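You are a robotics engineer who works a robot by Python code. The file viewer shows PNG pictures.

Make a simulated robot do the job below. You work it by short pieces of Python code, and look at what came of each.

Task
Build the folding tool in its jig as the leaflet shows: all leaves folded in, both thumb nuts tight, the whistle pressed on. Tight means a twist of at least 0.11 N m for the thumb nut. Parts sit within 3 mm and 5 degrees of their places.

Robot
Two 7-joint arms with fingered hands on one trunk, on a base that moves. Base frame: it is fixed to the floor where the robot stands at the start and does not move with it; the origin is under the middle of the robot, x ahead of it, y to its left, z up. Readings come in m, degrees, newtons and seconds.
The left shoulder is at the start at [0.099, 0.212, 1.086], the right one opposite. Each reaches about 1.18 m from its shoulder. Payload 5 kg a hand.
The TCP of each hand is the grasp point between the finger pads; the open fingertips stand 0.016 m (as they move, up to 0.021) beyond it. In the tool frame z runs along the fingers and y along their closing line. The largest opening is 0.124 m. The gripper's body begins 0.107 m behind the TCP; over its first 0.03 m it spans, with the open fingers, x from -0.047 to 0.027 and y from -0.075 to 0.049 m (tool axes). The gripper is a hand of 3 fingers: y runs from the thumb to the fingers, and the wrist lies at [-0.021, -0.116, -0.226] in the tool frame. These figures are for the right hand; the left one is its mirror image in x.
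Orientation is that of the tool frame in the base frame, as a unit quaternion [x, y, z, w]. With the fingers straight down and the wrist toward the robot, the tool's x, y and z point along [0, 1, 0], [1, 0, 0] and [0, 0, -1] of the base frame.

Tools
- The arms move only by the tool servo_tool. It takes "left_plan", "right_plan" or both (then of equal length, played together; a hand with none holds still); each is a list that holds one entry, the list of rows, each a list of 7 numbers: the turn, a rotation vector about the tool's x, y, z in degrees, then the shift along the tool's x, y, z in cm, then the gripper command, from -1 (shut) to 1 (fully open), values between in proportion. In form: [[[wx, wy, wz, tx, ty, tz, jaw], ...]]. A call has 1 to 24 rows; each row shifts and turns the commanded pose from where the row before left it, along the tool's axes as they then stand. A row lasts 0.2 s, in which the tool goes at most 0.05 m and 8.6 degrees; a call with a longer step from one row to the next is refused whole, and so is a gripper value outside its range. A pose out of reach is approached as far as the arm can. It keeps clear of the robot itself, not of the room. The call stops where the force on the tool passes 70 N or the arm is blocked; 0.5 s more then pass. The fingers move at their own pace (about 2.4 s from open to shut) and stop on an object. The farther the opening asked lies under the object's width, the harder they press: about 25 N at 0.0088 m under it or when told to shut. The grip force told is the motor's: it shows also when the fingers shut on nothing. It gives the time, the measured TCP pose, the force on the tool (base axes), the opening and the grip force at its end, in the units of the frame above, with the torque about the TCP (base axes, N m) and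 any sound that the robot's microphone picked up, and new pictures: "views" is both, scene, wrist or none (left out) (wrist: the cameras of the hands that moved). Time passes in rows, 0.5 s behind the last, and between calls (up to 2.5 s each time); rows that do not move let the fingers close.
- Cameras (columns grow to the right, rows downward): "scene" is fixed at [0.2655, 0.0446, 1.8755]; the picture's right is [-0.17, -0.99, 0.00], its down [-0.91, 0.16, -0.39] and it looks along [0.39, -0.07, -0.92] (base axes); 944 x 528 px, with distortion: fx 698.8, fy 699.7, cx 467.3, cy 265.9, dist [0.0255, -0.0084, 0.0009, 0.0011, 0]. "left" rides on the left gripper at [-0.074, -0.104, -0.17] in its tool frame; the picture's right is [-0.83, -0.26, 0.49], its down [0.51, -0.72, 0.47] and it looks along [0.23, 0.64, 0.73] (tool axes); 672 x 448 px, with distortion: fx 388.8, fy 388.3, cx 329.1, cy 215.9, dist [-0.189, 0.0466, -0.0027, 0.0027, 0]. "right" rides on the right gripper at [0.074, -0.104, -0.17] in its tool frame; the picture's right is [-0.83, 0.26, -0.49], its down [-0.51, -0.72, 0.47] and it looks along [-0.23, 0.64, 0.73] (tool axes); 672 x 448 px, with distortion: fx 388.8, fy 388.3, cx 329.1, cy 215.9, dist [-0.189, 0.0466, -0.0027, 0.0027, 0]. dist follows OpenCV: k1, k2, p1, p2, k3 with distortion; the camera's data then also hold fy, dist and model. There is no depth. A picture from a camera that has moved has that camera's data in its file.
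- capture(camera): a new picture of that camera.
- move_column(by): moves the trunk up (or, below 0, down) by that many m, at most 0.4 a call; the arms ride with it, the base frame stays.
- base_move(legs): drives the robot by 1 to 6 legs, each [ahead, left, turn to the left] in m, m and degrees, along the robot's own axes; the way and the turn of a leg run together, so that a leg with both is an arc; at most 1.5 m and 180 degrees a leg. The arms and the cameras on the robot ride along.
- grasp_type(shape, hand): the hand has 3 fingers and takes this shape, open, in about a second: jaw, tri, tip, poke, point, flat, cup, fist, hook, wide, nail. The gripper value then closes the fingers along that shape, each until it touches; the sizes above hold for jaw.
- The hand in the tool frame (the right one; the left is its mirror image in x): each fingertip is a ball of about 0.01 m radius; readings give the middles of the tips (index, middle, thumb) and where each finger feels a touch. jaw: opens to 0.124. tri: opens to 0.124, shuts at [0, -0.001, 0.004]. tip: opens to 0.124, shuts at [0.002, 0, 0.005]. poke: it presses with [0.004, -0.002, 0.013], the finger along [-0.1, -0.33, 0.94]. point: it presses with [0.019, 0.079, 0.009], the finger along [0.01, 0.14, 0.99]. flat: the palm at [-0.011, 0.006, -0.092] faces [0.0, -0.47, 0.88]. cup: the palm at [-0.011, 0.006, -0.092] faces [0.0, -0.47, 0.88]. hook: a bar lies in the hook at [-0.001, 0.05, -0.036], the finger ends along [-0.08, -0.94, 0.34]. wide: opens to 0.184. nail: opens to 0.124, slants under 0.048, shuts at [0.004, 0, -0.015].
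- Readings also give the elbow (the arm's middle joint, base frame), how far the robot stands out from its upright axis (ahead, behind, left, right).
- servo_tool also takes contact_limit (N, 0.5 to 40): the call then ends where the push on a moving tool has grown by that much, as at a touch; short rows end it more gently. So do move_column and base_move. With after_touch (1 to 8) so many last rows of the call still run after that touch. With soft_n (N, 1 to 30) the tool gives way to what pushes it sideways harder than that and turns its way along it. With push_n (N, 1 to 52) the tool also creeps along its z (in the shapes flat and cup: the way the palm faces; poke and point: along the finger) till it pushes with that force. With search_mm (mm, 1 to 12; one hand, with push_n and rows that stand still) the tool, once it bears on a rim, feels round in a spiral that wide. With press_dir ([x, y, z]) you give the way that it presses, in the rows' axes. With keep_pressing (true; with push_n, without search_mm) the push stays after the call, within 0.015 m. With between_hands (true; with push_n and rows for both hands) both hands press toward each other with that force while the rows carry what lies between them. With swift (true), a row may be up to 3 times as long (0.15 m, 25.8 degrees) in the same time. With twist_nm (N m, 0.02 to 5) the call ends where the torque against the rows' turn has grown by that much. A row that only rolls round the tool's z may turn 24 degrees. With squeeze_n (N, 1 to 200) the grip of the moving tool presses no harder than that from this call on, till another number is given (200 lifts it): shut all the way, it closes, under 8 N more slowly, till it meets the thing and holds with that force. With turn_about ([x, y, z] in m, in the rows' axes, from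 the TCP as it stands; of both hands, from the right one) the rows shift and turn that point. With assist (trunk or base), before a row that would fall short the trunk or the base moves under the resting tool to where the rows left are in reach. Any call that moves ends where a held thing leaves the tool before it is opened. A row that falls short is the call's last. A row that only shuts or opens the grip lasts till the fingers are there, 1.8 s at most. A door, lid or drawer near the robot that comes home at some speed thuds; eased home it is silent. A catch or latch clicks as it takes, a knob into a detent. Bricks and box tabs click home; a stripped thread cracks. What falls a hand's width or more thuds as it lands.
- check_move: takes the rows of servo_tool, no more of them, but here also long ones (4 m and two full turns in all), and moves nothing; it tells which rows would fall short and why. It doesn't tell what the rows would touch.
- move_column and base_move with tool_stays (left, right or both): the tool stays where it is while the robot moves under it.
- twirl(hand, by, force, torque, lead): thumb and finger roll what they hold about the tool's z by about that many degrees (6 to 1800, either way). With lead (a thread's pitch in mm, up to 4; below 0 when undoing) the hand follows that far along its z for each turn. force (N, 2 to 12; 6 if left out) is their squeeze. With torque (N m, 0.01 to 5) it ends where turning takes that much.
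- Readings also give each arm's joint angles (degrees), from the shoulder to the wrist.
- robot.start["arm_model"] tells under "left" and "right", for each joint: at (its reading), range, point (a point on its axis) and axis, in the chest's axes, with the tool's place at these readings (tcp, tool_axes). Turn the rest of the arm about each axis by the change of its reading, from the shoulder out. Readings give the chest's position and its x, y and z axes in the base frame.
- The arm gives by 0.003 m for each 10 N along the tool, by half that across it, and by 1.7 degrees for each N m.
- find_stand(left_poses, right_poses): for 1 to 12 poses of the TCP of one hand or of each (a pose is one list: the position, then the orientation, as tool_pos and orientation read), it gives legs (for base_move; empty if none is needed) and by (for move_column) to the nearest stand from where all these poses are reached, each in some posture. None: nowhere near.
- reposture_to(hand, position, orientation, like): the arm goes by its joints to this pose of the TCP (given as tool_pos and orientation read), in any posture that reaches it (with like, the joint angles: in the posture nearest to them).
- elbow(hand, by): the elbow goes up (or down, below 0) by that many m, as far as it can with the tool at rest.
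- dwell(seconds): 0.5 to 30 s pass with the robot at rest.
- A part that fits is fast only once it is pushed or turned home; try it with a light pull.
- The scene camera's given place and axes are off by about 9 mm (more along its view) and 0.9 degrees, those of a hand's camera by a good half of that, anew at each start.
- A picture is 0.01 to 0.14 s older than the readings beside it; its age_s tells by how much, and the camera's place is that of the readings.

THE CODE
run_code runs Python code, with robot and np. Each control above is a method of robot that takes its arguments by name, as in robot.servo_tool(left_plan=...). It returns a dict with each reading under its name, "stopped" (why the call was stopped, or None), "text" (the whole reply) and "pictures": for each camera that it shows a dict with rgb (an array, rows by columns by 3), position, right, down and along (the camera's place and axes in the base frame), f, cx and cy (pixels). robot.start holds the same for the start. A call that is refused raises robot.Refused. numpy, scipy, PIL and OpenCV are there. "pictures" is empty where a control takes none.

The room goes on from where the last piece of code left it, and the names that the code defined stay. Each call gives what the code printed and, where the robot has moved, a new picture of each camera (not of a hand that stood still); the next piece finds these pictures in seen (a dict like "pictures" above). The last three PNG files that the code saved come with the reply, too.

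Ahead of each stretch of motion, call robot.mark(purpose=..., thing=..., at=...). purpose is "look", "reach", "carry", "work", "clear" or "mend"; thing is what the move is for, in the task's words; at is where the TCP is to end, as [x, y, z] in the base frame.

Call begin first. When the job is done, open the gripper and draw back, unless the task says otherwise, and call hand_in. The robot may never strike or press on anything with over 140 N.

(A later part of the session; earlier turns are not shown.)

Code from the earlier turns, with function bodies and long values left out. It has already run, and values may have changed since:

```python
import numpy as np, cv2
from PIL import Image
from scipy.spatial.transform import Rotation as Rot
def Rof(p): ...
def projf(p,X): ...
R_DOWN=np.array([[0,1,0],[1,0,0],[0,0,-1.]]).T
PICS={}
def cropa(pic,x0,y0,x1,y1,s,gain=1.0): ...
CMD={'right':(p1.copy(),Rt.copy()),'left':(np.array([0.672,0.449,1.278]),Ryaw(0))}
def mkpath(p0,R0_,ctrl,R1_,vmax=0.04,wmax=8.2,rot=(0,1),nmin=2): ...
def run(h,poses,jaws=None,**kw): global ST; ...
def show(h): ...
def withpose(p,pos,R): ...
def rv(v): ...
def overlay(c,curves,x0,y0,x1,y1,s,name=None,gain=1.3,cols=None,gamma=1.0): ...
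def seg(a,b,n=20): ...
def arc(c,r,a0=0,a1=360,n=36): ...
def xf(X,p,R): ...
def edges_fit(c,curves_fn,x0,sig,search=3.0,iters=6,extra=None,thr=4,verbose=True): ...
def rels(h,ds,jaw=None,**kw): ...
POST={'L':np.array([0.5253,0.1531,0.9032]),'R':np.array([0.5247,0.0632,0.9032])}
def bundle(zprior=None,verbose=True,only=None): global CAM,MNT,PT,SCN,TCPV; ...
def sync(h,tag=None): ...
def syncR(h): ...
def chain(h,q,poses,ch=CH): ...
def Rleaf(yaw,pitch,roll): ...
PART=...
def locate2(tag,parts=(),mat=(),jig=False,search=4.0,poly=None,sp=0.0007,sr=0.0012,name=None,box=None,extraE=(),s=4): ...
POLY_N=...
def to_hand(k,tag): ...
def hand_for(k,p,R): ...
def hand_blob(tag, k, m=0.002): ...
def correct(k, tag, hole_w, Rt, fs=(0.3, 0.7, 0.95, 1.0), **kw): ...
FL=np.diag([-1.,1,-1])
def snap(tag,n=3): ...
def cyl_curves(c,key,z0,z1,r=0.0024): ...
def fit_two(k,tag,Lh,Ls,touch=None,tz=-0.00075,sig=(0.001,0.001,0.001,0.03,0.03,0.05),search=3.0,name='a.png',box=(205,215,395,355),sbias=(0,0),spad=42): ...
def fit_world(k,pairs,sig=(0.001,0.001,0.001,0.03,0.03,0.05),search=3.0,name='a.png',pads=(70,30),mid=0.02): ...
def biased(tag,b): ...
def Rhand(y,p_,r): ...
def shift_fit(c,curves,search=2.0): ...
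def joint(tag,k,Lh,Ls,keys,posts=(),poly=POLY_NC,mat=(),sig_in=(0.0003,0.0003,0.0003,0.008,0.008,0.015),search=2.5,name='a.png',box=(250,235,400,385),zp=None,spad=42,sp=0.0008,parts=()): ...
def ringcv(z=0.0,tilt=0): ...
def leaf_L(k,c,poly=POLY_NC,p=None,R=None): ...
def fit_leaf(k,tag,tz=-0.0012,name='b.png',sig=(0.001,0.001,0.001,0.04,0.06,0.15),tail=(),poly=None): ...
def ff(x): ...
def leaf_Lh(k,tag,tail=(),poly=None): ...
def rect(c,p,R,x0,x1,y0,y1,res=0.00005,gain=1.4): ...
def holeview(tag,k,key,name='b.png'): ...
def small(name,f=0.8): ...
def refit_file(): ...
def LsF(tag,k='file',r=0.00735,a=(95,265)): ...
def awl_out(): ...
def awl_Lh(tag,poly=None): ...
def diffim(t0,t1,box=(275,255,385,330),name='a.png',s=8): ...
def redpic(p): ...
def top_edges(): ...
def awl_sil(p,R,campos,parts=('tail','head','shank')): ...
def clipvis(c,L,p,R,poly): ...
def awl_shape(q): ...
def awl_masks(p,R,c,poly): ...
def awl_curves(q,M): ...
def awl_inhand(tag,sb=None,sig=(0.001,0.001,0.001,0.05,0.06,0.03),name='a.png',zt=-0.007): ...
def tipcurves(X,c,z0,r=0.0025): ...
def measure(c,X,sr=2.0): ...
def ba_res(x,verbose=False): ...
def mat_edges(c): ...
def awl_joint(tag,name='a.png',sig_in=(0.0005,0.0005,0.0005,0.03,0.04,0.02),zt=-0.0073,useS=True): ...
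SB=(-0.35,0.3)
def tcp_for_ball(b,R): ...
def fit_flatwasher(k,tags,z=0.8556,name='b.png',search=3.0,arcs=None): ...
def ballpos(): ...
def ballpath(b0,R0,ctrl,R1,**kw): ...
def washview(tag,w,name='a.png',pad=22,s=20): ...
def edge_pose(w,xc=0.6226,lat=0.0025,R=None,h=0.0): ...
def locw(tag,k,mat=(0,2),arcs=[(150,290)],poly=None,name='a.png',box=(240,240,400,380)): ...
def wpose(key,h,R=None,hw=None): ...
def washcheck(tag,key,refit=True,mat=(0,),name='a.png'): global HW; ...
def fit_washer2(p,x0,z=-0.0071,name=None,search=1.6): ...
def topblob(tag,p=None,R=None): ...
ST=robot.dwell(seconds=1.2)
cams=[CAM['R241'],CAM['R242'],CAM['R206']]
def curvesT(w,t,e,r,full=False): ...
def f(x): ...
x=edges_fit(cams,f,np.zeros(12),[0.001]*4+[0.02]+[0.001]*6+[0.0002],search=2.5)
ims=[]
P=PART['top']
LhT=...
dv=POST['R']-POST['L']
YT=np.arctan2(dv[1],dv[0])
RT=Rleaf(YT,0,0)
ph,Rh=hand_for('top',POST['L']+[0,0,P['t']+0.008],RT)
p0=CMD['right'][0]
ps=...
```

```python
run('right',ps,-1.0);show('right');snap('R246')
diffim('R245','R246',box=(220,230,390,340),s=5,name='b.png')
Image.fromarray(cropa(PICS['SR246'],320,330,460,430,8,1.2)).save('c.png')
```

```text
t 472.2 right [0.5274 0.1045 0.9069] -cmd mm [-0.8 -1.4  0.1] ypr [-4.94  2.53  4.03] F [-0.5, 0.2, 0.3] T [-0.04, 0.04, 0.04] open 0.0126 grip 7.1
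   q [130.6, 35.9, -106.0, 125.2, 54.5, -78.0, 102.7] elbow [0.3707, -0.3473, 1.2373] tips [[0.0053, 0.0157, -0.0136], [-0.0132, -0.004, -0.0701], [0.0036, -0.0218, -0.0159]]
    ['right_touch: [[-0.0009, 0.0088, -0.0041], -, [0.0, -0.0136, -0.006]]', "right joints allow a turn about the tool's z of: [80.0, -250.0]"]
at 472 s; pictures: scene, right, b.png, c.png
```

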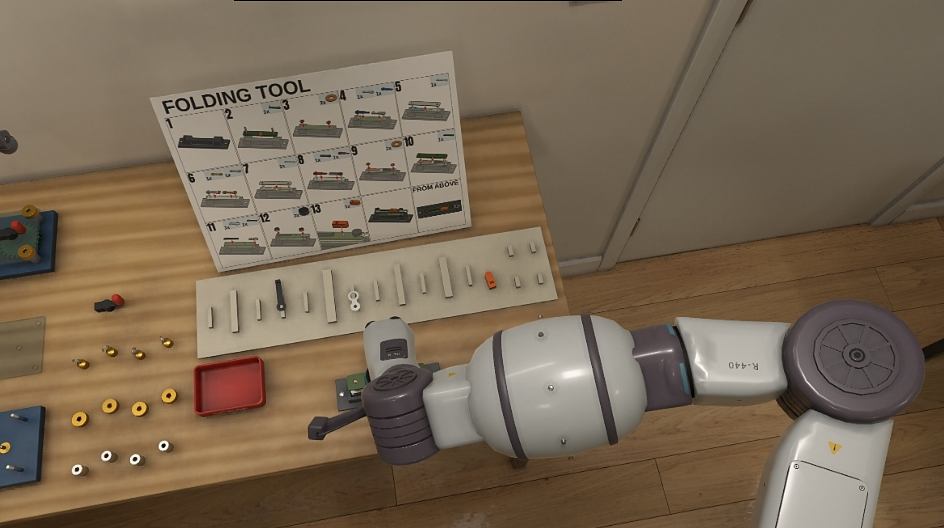

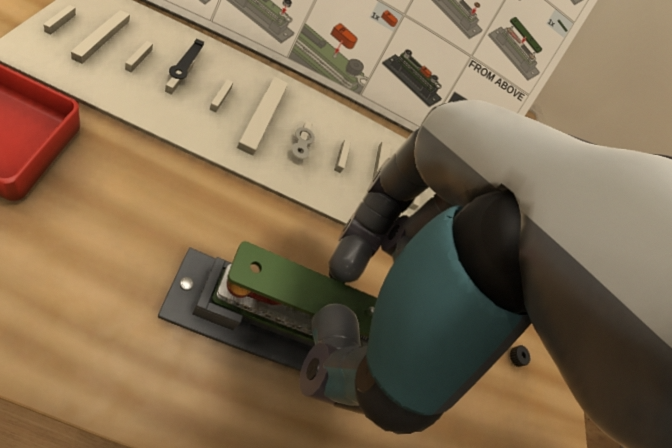

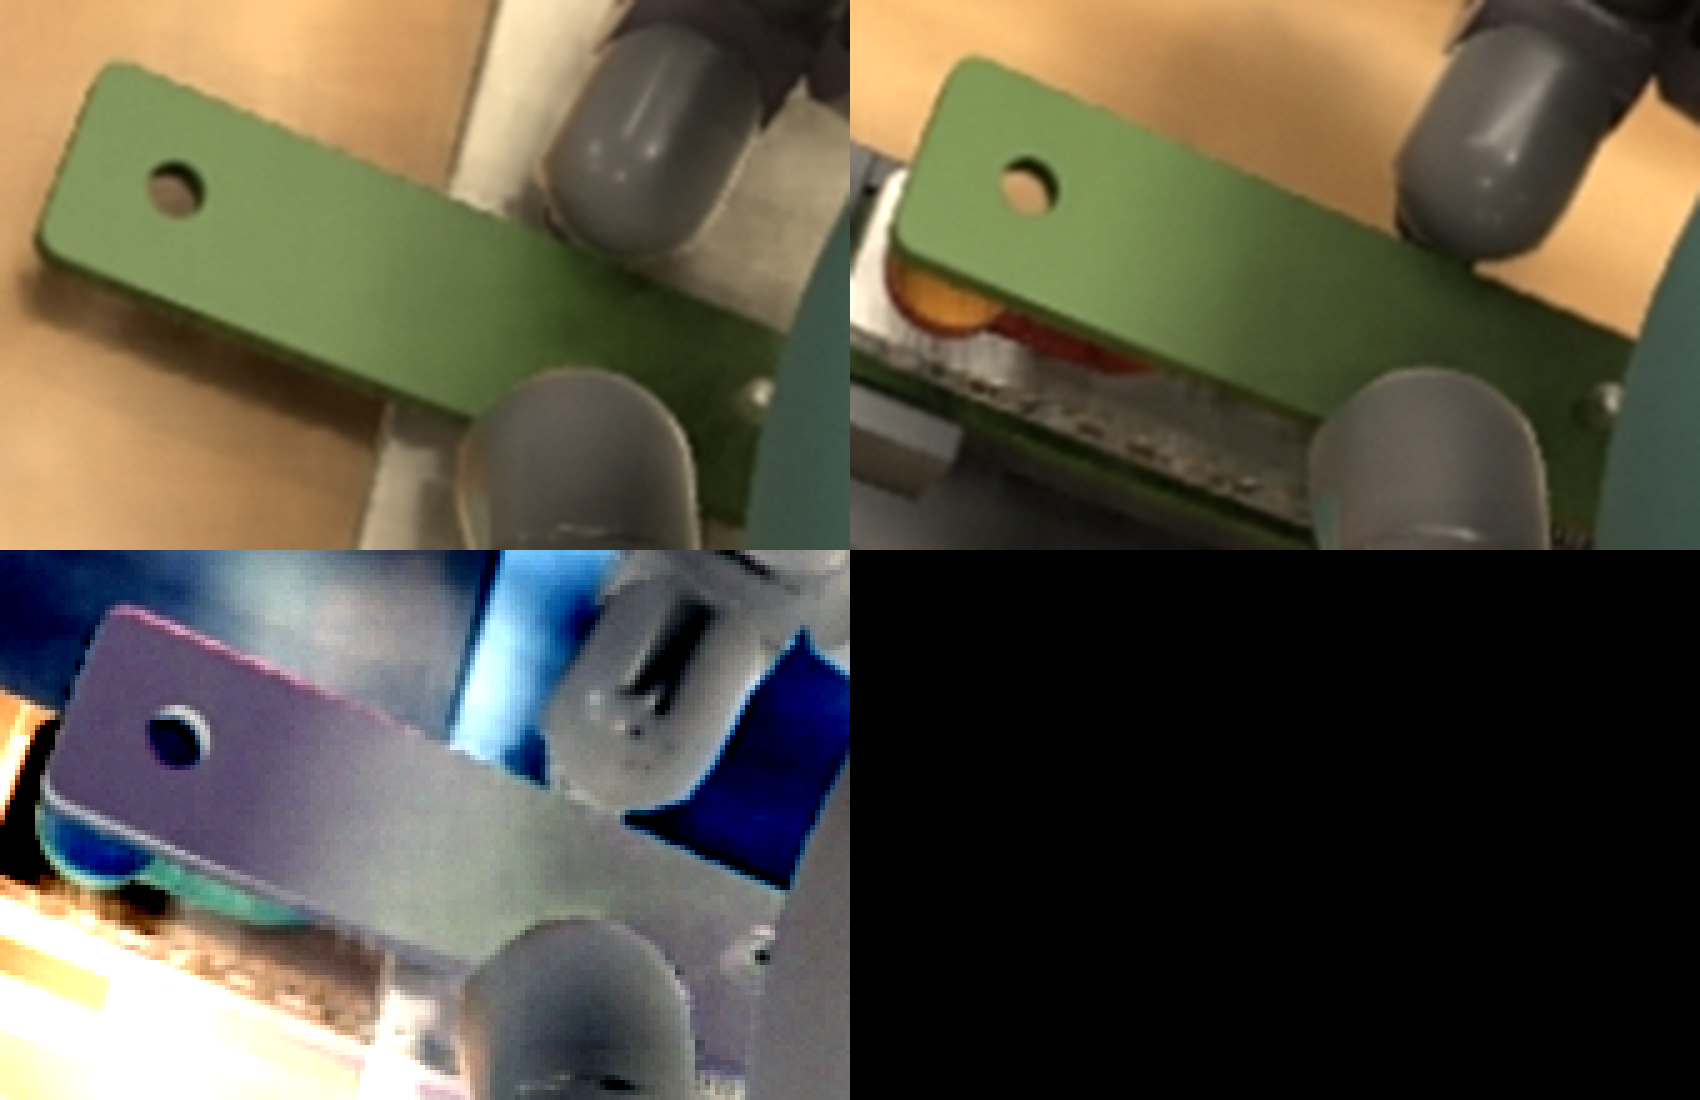

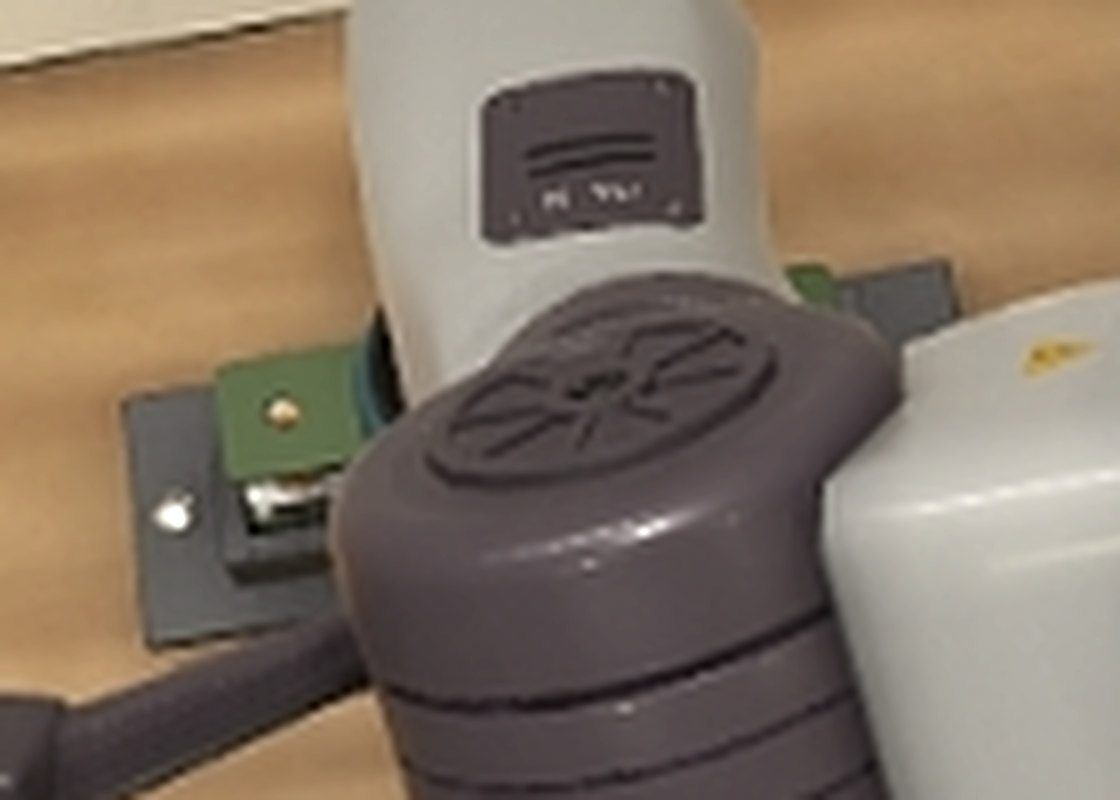

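```python
def joint2(tag,k,Lh,Ls,keys,sg,sig_in=(0.0002,0.0002,0.0003,0.012,0.015,0.015),poly=POLY_N,mat=(0,),search=2.5,name='a.png',box=(150,220,400,385),spad=52,sp=0.0008,sb=None,extraE=()):
    """as joint, but the part's prior pivots at the grip point sg (local)"""
    P=PART[k];p=PICS[tag];m=MNT[p['cam']];pl=poly+[hand_blob(tag,k)];sg=np.array(sg,float)
    tp0,tR0,E=locate2(tag,(),mat=mat,jig=True,poly=pl,search=4.5,extraE=extraE)
    c0=CAM[tag];cS=biased('S'+tag,SB if sb is None else sb);E=list(E)
    pt,Rt=P['tp'].copy(),P['tR'].copy();g=pt+Rt@sg
    def st(x):
        B=Rt@Rleaf(*x[9:12]);return tp0+x[:3],rv(x[3:6])@tR0,g+x[6:9]-B@sg,B
    def f(x):
        tp,tR,a,B=st(x);cp,cR=tp+tR@m[0],tR@m[1]
        back=lambda X:((X-cp)@cR)@Rof(c0).T+c0['position']
        pw,Rw=tp+tR@a,tR@B
        return [[back(X) for X in E]+[back(xf(X,pw,Rw)) for X in Lh]]+([[xf(X,pw,Rw) for X in Ls]] if Ls else [])
    ex=lambda x:np.r_[(tp0+x[:3]-p['tp'])/sp,Rot.from_matrix(rv(x[3:6])@tR0@p['tR'].T).as_rotvec()/0.0015]
    x=edges_fit([c0]+([cS] if Ls else []),f,np.zeros(12),[0.01]*3+[0.02]*3+list(sig_in),search=search,extra=ex)
    cv=f(x);tp,tR,P['tp'],P['tR']=st(x);TCPV[tag]=(tp,tR)
    pw,Rw=tp+tR@P['tp'],tR@P['tR'];P['p'],P['R']=pw,Rw
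    print('tcp',tp,'-read',np.round((tp-p['tp'])*1000,2),'in hand',P['tp'],np.round(Rot.from_matrix(FL@P['tR']).as_euler('ZYX',degrees=True),2),'slip',np.round(x[6:9]*1000,2))
    print('part',pw,np.round(Rot.from_matrix(Rw).as_euler('ZYX',degrees=True),2));out=[]
    for key,h in zip(keys,P['holes']):
        X=pw+Rw@[h[0],h[1],-P['t']];out.append(POST[key]-X);print(key,'post - hole bottom mm',np.round(out[-1]*1000,2))
    i1=overlay(c0,cv[0],*box,780//(box[3]-box[1]),gain=1.2,gamma=0.8,cols=[(0,255,255)]*len(E)+[(255,0,255)]*30);ims=[i1]
    u,v=np.round(projf(cS,pw+Rw@[P['holes'][-1][0]/2,0,0])[0]).astype(int)
    cs_=[xf(X,pw,Rw) for X in (Ls or P['out'])]
    ims.append(cv2.resize(overlay(cS,cs_+[POST[key] for key in keys],u-spad,v-spad,u+spad,v+spad,450//spad,gain=1.0,gamma=0.9,cols=[(255,0,255)]*len(cs_)+[(0,255,0)]*2),(i1.shape[0],)*2))
    CAM[tag]=withpose(p,tp+tR@m[0],tR@m[1])
    if name: Image.fromarray(np.hstack(ims)).save(name);small(name)
    return out
LhT2=[seg([-0.007,-0.011,0],[0.028,-0.011,0],18),seg([-0.007,0.011,0],[0.033,0.011,0],20),seg([0.055,0.011,0],[0.069,0.011,0],8),seg([-0.01146,-0.007,0],[-0.01146,0.007,0],8),arc([0,0,0],0.00283,0,360,20)]
LsT=[seg([-0.007,0.011,0],[0.010,0.011,0],10),seg([-0.01146,-0.006,0],[-0.01146,0.006,0],6),seg([0.094,0.011,0],[0.099,0.011,0],5)]
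P=PART['top'];sv=(P['tp'].copy(),P['tR'].copy())
o=joint2('R246','top',LhT2,None,'LR',(0.046,0,-0.002),name=None)
P['tp'],P['tR']=sv
o=joint2('R246','top',LhT2,LsT,'LR',(0.046,0,-0.002))
```

```text
edge rms px 0.13 med 0.09 n 158 used 158
R246 tcp [0.5277 0.1048 0.9076] d [ 0.32  0.3   0.71  0.03 -0.04 -0.06]
edge rms px 0.14 med 0.08 n 232 used 230
tcp [0.5277 0.1048 0.9076] -read [0.31 0.3  0.68] in hand [ 0.0465 -0.0065 -0.0047] [ 5.16 -3.07  2.23] slip [-0.12 -0.21  0.21]
part [0.5256 0.1512 0.9159] [-89.89   1.2    0.13]
L post - hole bottom mm [ 0.54  1.13 -9.57]
R post - hole bottom mm [ 0.77  0.91 -7.69]
edge rms px 0.13 med 0.09 n 158 used 158
R246 tcp [0.5277 0.1048 0.9076] d [ 0.32  0.3   0.71  0.03 -0.04 -0.06]
edge rms px 0.15 med 0.10 n 253 used 250
tcp [0.5278 0.1048 0.9077] -read [0.35 0.28 0.75] in hand [ 0.0464 -0.0063 -0.0045] [ 5.08 -3.27  2.41] slip [-0.16 -0.11  0.33]
part [0.5258 0.1511 0.9157] [-89.96   1.01   0.26]
L post - hole bottom mm [ 0.36  1.2  -9.37]
R post - hole bottom mm [ 0.69  0.98 -7.78]
at 472 s; pictures: a.png
```

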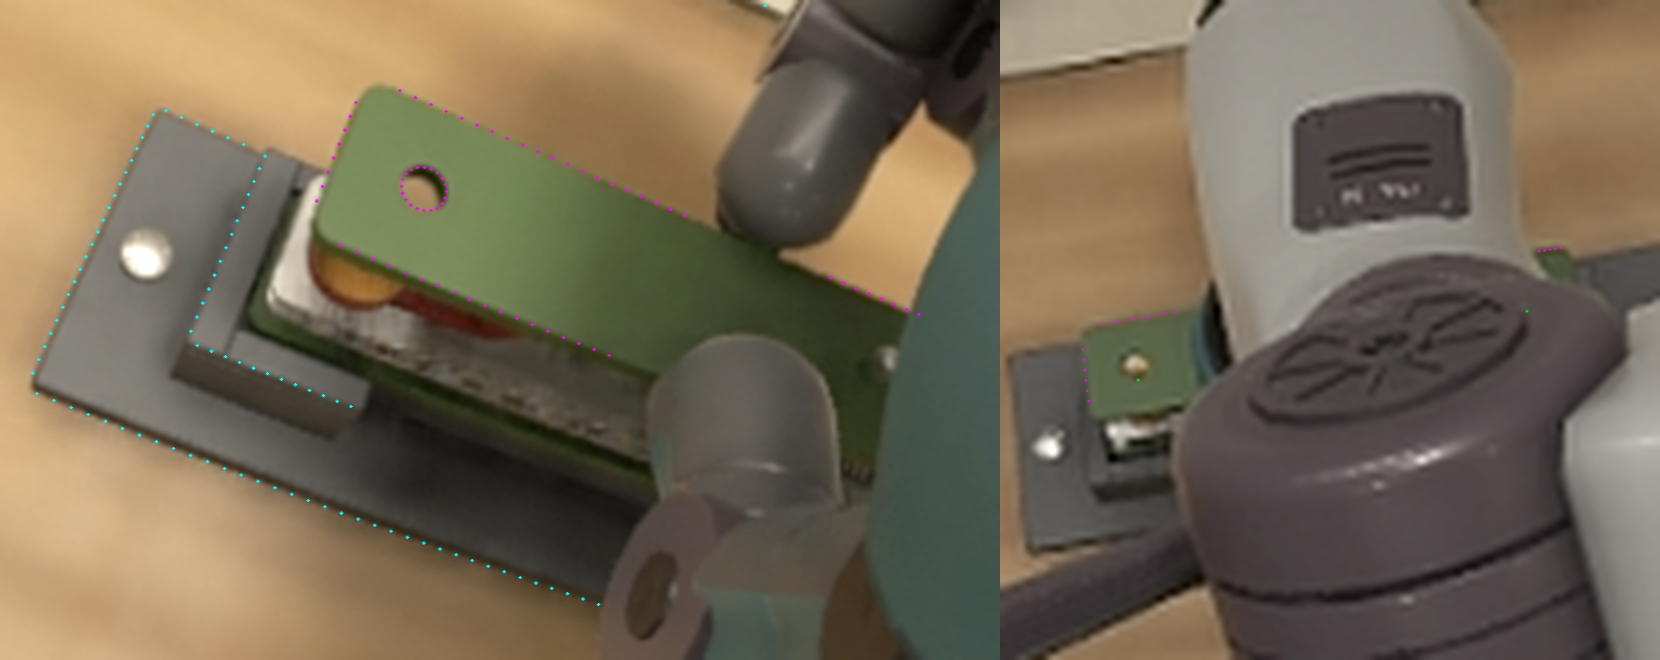

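```python
P=PART['top'];cur=P['p'];tgt=POST['L']+[0,0,P['t']+0.002];tgt=np.r_[cur[:2]+0.85*(tgt[:2]-cur[:2]),tgt[2]]
correct('top','R246',tgt,RT);show('right');snap('R247')
o=joint2('R247','top',LhT2,LsT,'LR',(0.046,0,-0.002))
holeview('R247','top','L')
```

```text
t 473.3 right [0.5273 0.1064 0.9019] -cmd mm [-0.9  0.7  0.8] ypr [-5.12  2.42  3.3 ] F [0.0, -0.4, -0.1] T [-0.02, 0.02, -0.03] open 0.0126 grip 6.8
   q [130.2, 35.2, -106.3, 124.9, 54.2, -78.6, 102.7] elbow [0.3705, -0.3483, 1.2329] tips [[0.0053, 0.0157, -0.0136], [-0.0132, -0.004, -0.0701], [0.0036, -0.0218, -0.0159]]
    ['right_touch: [[-0.0008, 0.0087, -0.005], -, [-0.0003, -0.014, -0.0062]]', "right joints allow a turn about the tool's z of: [80.0, -250.0]"]
edge rms px 0.13 med 0.09 n 155 used 154
R247 tcp [0.5271 0.1059 0.9015] d [-0.17 -0.46 -0.44 -0.03  0.02  0.06]
edge rms px 0.16 med 0.09 n 250 used 245
tcp [0.5272 0.1059 0.9015] -read [-0.15 -0.47 -0.4 ] in hand [ 0.0465 -0.0062 -0.0043] [ 4.97 -3.32  2.66] slip [0.07 0.02 0.13]
part [0.5253 0.1525 0.9087] [-90.08   0.17   0.48]
L post - hole bottom mm [ 0.83 -0.08 -2.4 ]
R post - hole bottom mm [ 1.35 -0.28 -2.14]
at 473 s; pictures: scene, right, a.png, b.png
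```

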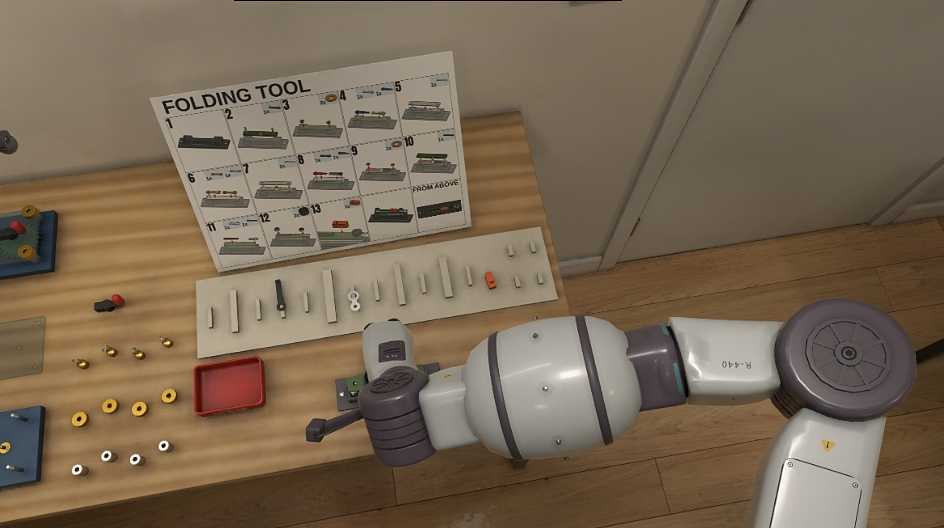

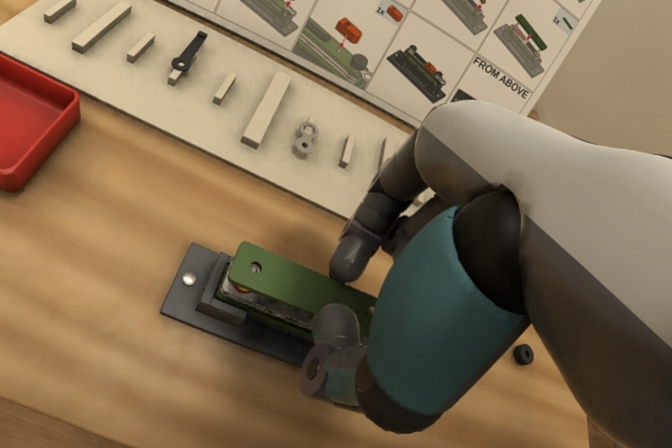

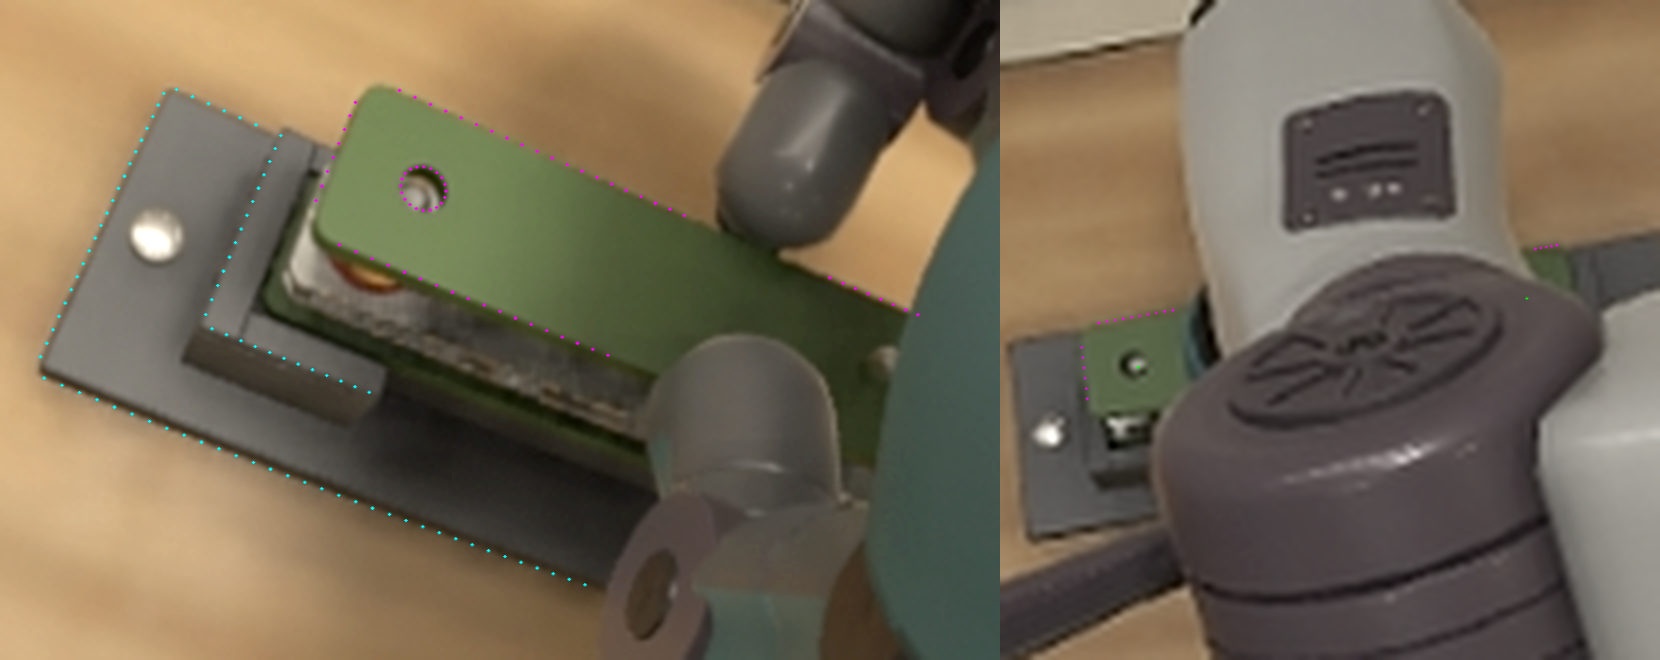

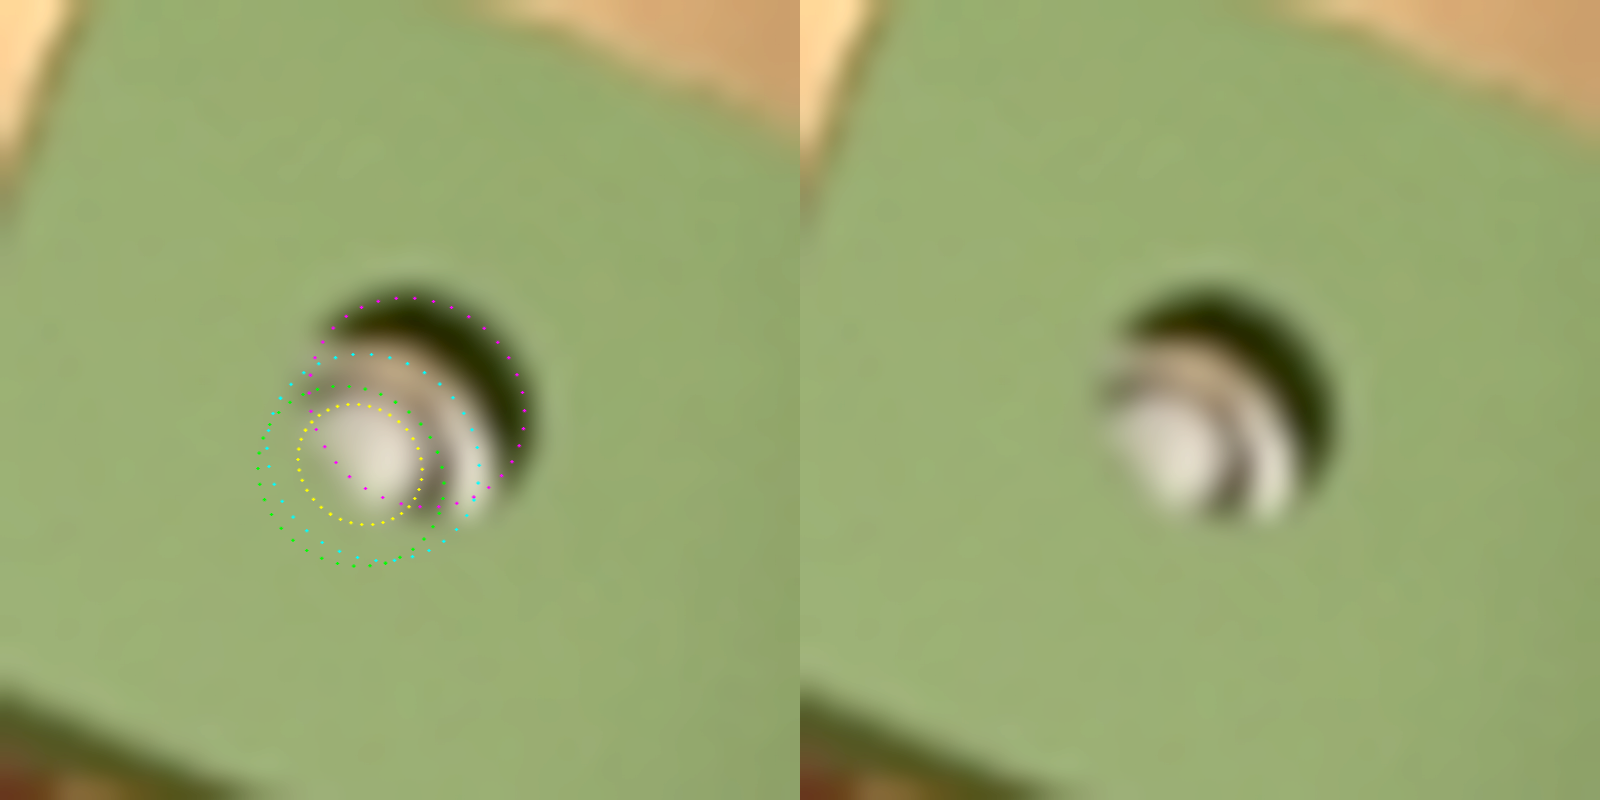

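```python
P=PART['top'];tp,tR=TCPV['R247'];CMD['right']=(tp.copy(),tR.copy())
mid=(o[0]+o[1])/2;dy=np.radians(0.33);poses=[CMD['right']]
for f,z in ((0.6,-0.0003),(1,-0.0008),(1,-0.0015),(1,-0.0023),(1,-0.0032),(1,-0.0042)):
    poses.append((tp+[mid[0]*0.9*f,mid[1]*0.6*f,z],rv([0,0,dy*f])@tR))
run('right',poses,-1.0,contact_limit=2);show('right');snap('R248')
o=joint2('R248','top',LhT2[:4]+[arc([0,0,0],0.00283,-40,110,10)],LsT,'LR',(0.046,0,-0.002),sig_in=(0.0003,0.0003,0.0003,0.015,0.03,0.015))
holeview('R248','top','L')
```

```text
t 474.9 right [0.5286 0.1062 0.8966] -cmd mm [ 0.5  0.4 -0.7] ypr [-4.63  2.48  3.23] F [-0.5, 0.7, -0.7] T [0.01, -0.04, -0.02] open 0.0126 grip 6.9
   q [129.7, 35.3, -106.4, 124.7, 53.6, -78.1, 102.2] elbow [0.3751, -0.3472, 1.2305] tips [[0.0039, 0.0156, -0.0135], [-0.0132, -0.004, -0.0701], [0.0036, -0.0218, -0.0159]]
    ['right_touch: [[-0.0006, 0.0093, -0.005], -, [0.0001, -0.0145, -0.0058]]', "right joints allow a turn about the tool's z of: [80.0, -250.0]"]
edge rms px 0.13 med 0.09 n 154 used 152
R248 tcp [0.5285 0.1061 0.8972] d [-0.06 -0.06  0.56  0.01 -0.    0.04]
edge rms px 0.14 med 0.09 n 239 used 235
tcp [0.5285 0.1061 0.8972] -read [-0.05 -0.07  0.57] in hand [ 0.0465 -0.0061 -0.0045] [ 4.91 -2.95  2.51] slip [-0.06  0.06  0.06]
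part [0.5265 0.1526 0.9046] [-89.7    0.49   0.31]
L post - hole bottom mm [-0.31 -0.22  1.74]
R post - hole bottom mm [-0.38 -0.42  2.51]
at 475 s; pictures: scene, right, a.png, b.png
```

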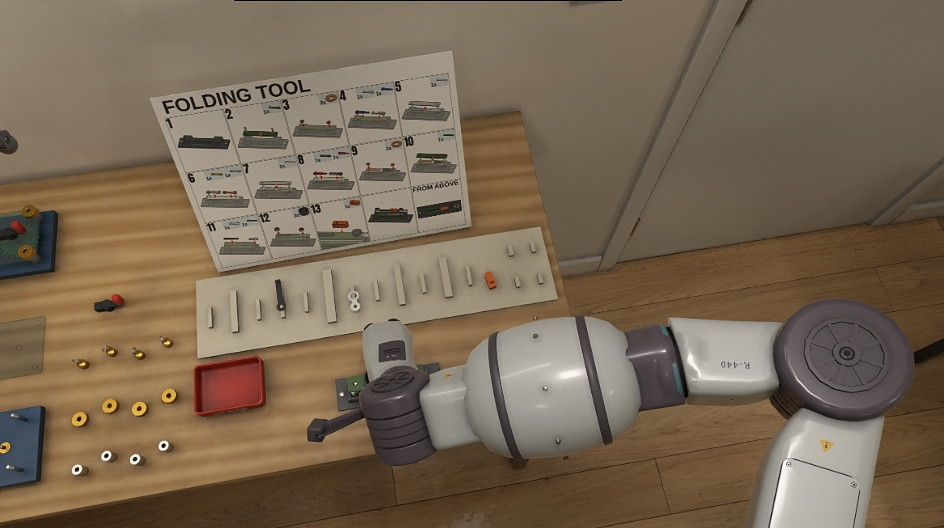

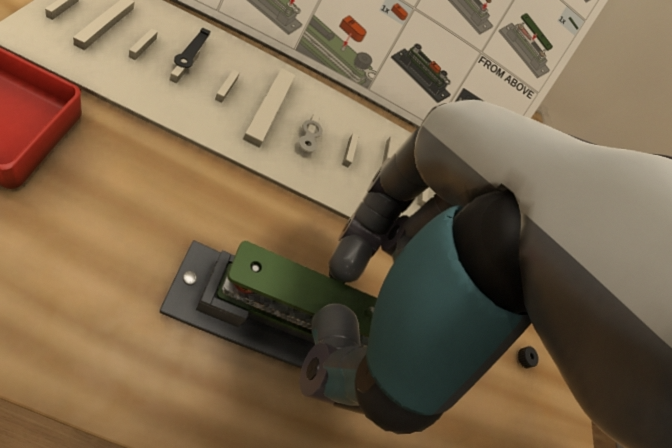

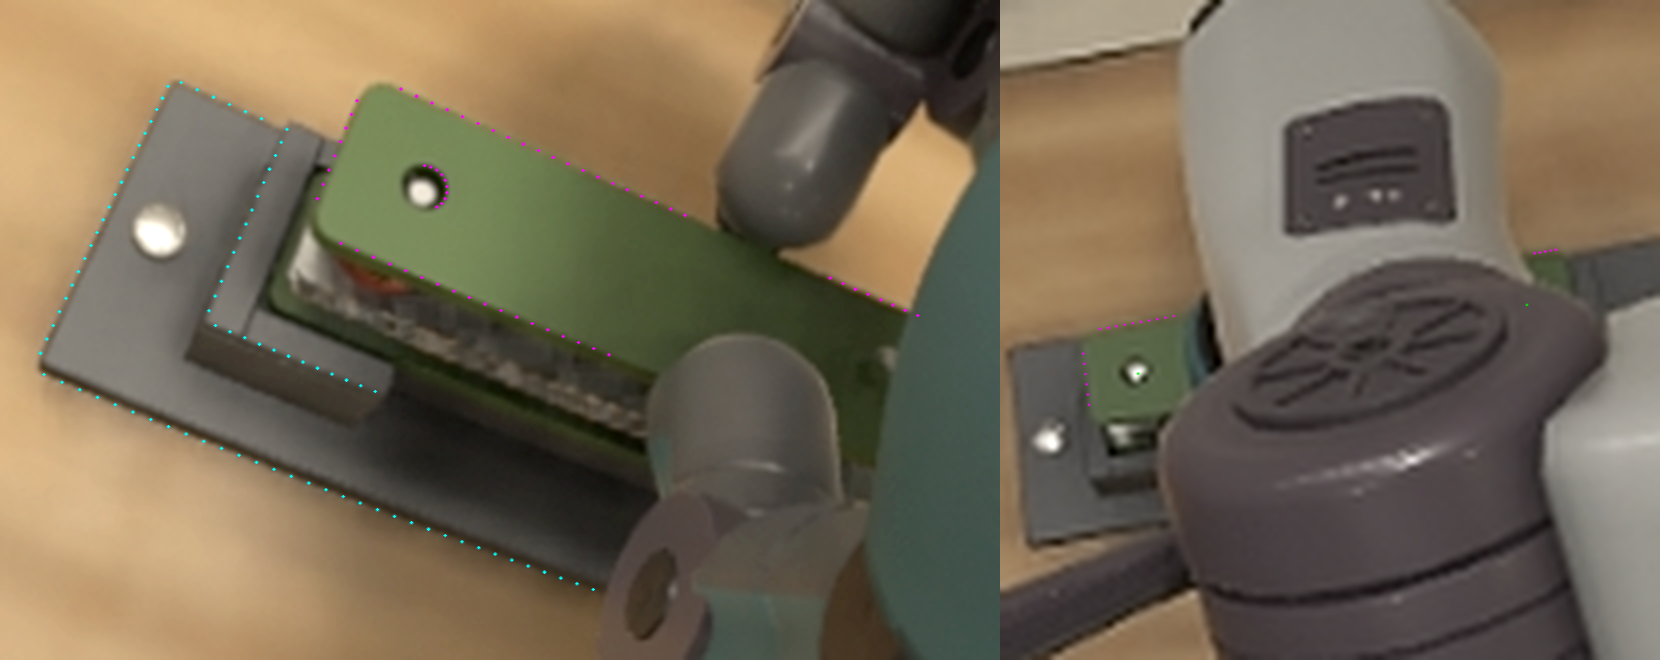

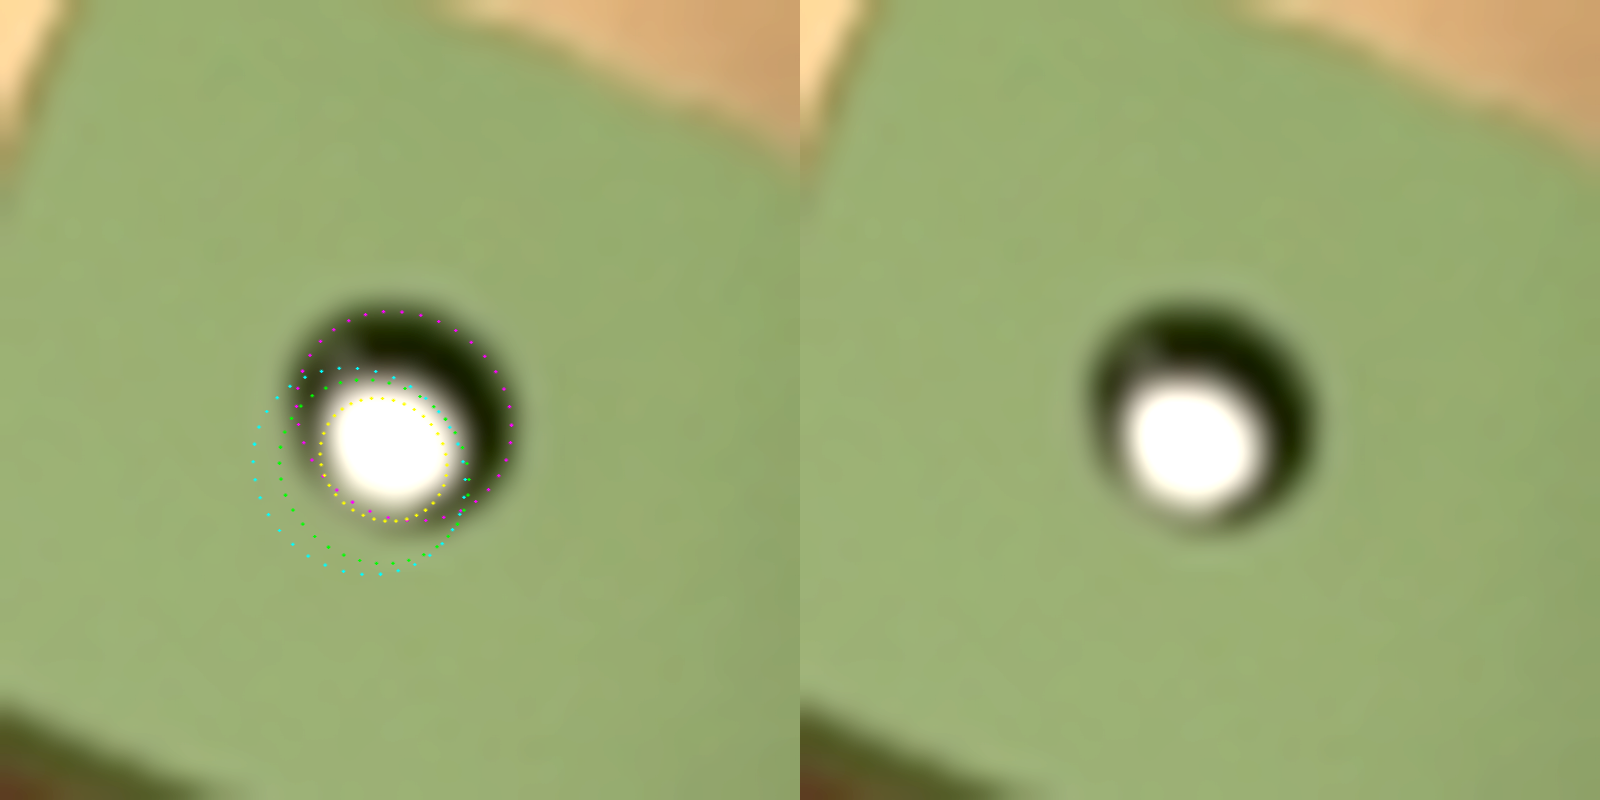

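```python
sync('right','R248');syncR('right')
rels('right',[(-0.0001,-0.0001,-z) for z in (0.001,0.0025,0.004,0.0058,0.0076,0.0092,0.0106,0.0118,0.0128,0.0138)],-1.0,contact_limit=2.5);show('right');snap('R249')
o=joint2('R249','top',LhT2[:4],LsT,'LR',(0.046,0,-0.002),sig_in=(0.0005,0.0003,0.0006,0.015,0.03,0.015))
```

```text
!! stopped in row 7 (right hand): the force on the tool changed by as much as was asked; the commanded pose now lies on the row's line, as far along as the tool got []
t 476.9 right [0.5286 0.1057 0.8887] -cmd mm [ 0.2 -0.3  5.3] ypr [-4.63  2.48  3.23] F [-0.3, 0.0, -0.2] T [0.04, 0.01, 0.03] open 0.0125 grip 7.1
   q [128.9, 35.2, -106.6, 124.7, 52.7, -78.1, 102.5] elbow [0.3746, -0.35, 1.2206] tips [[0.0052, 0.0148, -0.0138], [-0.0132, -0.004, -0.0701], [0.0036, -0.0218, -0.0159]]
    ['right_touch: [[0.0001, 0.0092, -0.006], -, [0.0009, -0.014, -0.0063]]', "right joints allow a turn about the tool's z of: [80.0, -250.0]", "stopped in row 7 (right hand): the force on the tool changed by as much as was asked; the commanded pose now lies on the row's line, as far along as the tool got"]
edge rms px 0.13 med 0.09 n 153 used 153
R249 tcp [0.5275 0.1064 0.8892] d [-1.08  0.72  0.55 -0.01 -0.    0.05]
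edge rms px 0.19 med 0.09 n 228 used 224
tcp [0.5275 0.1064 0.8893] -read [-1.07  0.71  0.58] in hand [ 0.0464 -0.0056 -0.0048] [ 4.81 -2.96  2.57] slip [-0.05  0.41 -0.32]
part [0.5259 0.1528 0.897 ] [-89.78   0.47   0.35]
L post - hole bottom mm [ 0.23 -0.4   9.34]
R post - hole bottom mm [ 0.28 -0.6  10.08]
at 477 s; pictures: scene, right, a.png
```

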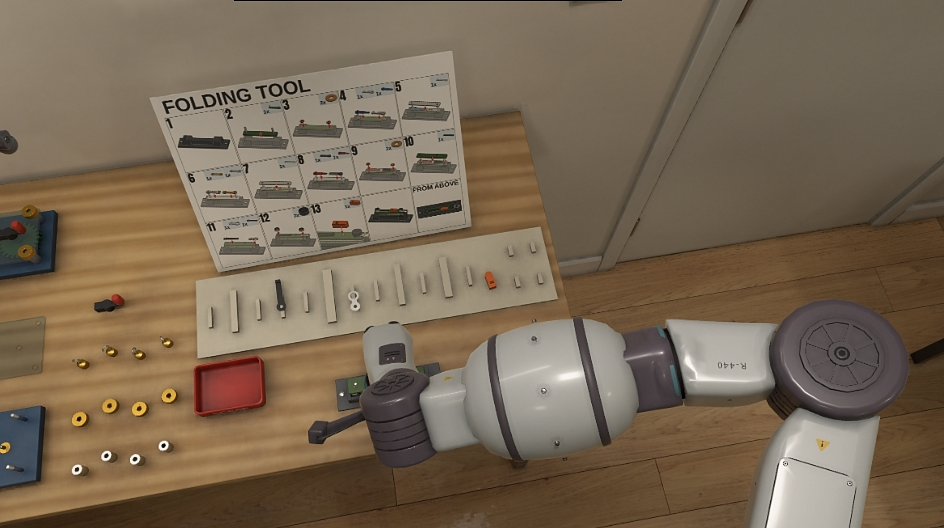

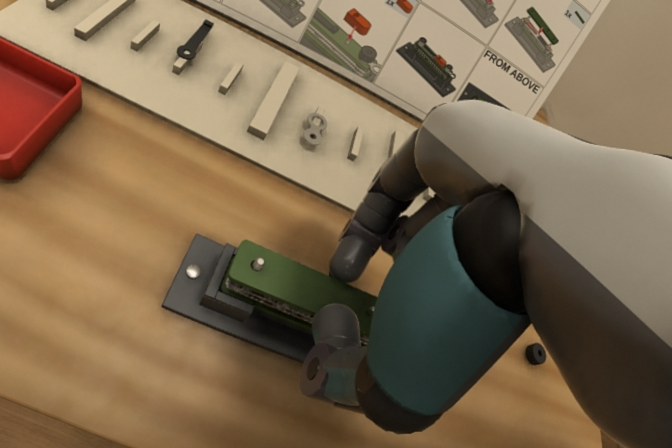

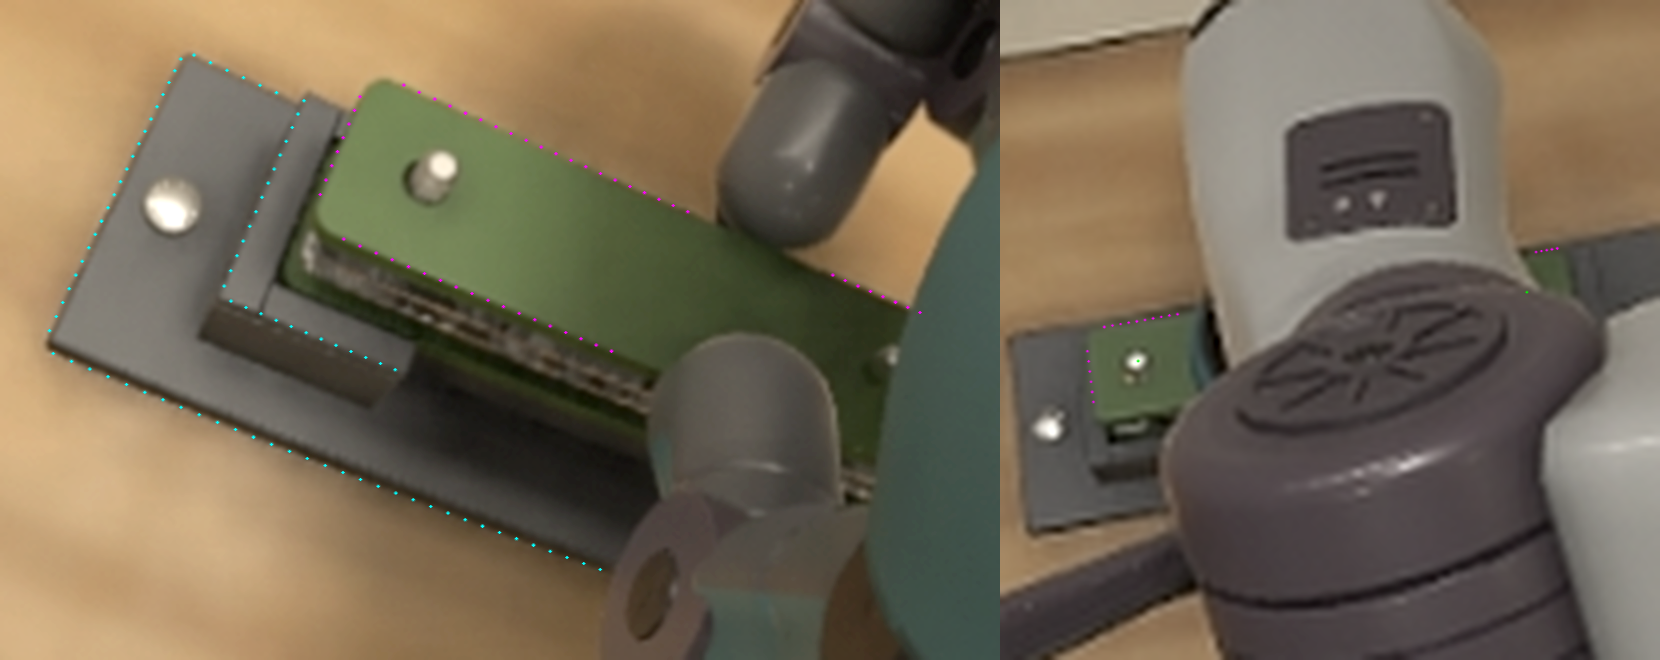

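```python
sync('right','R249');syncR('right')
rels('right',[(0.0001,-0.0002,-z) for z in (0.0008,0.0017,0.0026,0.0035,0.0044,0.0053,0.0062)],-1.0,contact_limit=3);show('right');snap('R250')
o=joint2('R250','top',LhT2[:4],LsT,'LR',(0.046,0,-0.002),sig_in=(0.0005,0.0003,0.0006,0.015,0.03,0.015))
```

```text
!! stopped in row 3 (right hand): the force on the tool changed by as much as was asked; the commanded pose now lies on the row's line, as far along as the tool got []
t 478.0 right [0.5286 0.1057 0.8886] -cmd mm [ 1.  -0.5  5.5] ypr [-4.63  2.48  3.23] F [0.0, 1.0, -0.3] T [-0.01, 0.02, 0.01] open 0.0126 grip 7.2
   q [128.9, 35.2, -106.6, 124.7, 52.7, -78.1, 102.5] elbow [0.3746, -0.35, 1.2206] tips [[0.0052, 0.0148, -0.0138], [-0.0132, -0.004, -0.0701], [0.0036, -0.0218, -0.0159]]
    ['right_touch: [[0.0004, 0.0085, -0.0058], -, [0.001, -0.0139, -0.0065]]', "right joints allow a turn about the tool's z of: [80.0, -250.0]", "stopped in row 3 (right hand): the force on the tool changed by as much as was asked; the commanded pose now lies on the row's line, as far along as the tool got"]
edge rms px 0.13 med 0.09 n 153 used 153
R250 tcp [0.5275 0.1064 0.8892] d [-1.06  0.74  0.62 -0.01 -0.    0.05]
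edge rms px 0.19 med 0.09 n 228 used 225
tcp [0.5276 0.1064 0.8893] -read [-1.05  0.73  0.66] in hand [ 0.0464 -0.0054 -0.0045] [ 4.79 -3.    2.81] slip [-0.01  0.16  0.26]
part [0.5261 0.1528 0.8966] [-89.8    0.43   0.59]
L post - hole bottom mm [ 0.04 -0.4   9.66]
R post - hole bottom mm [ 0.12 -0.61 10.34]
at 478 s; pictures: scene, a.png
```

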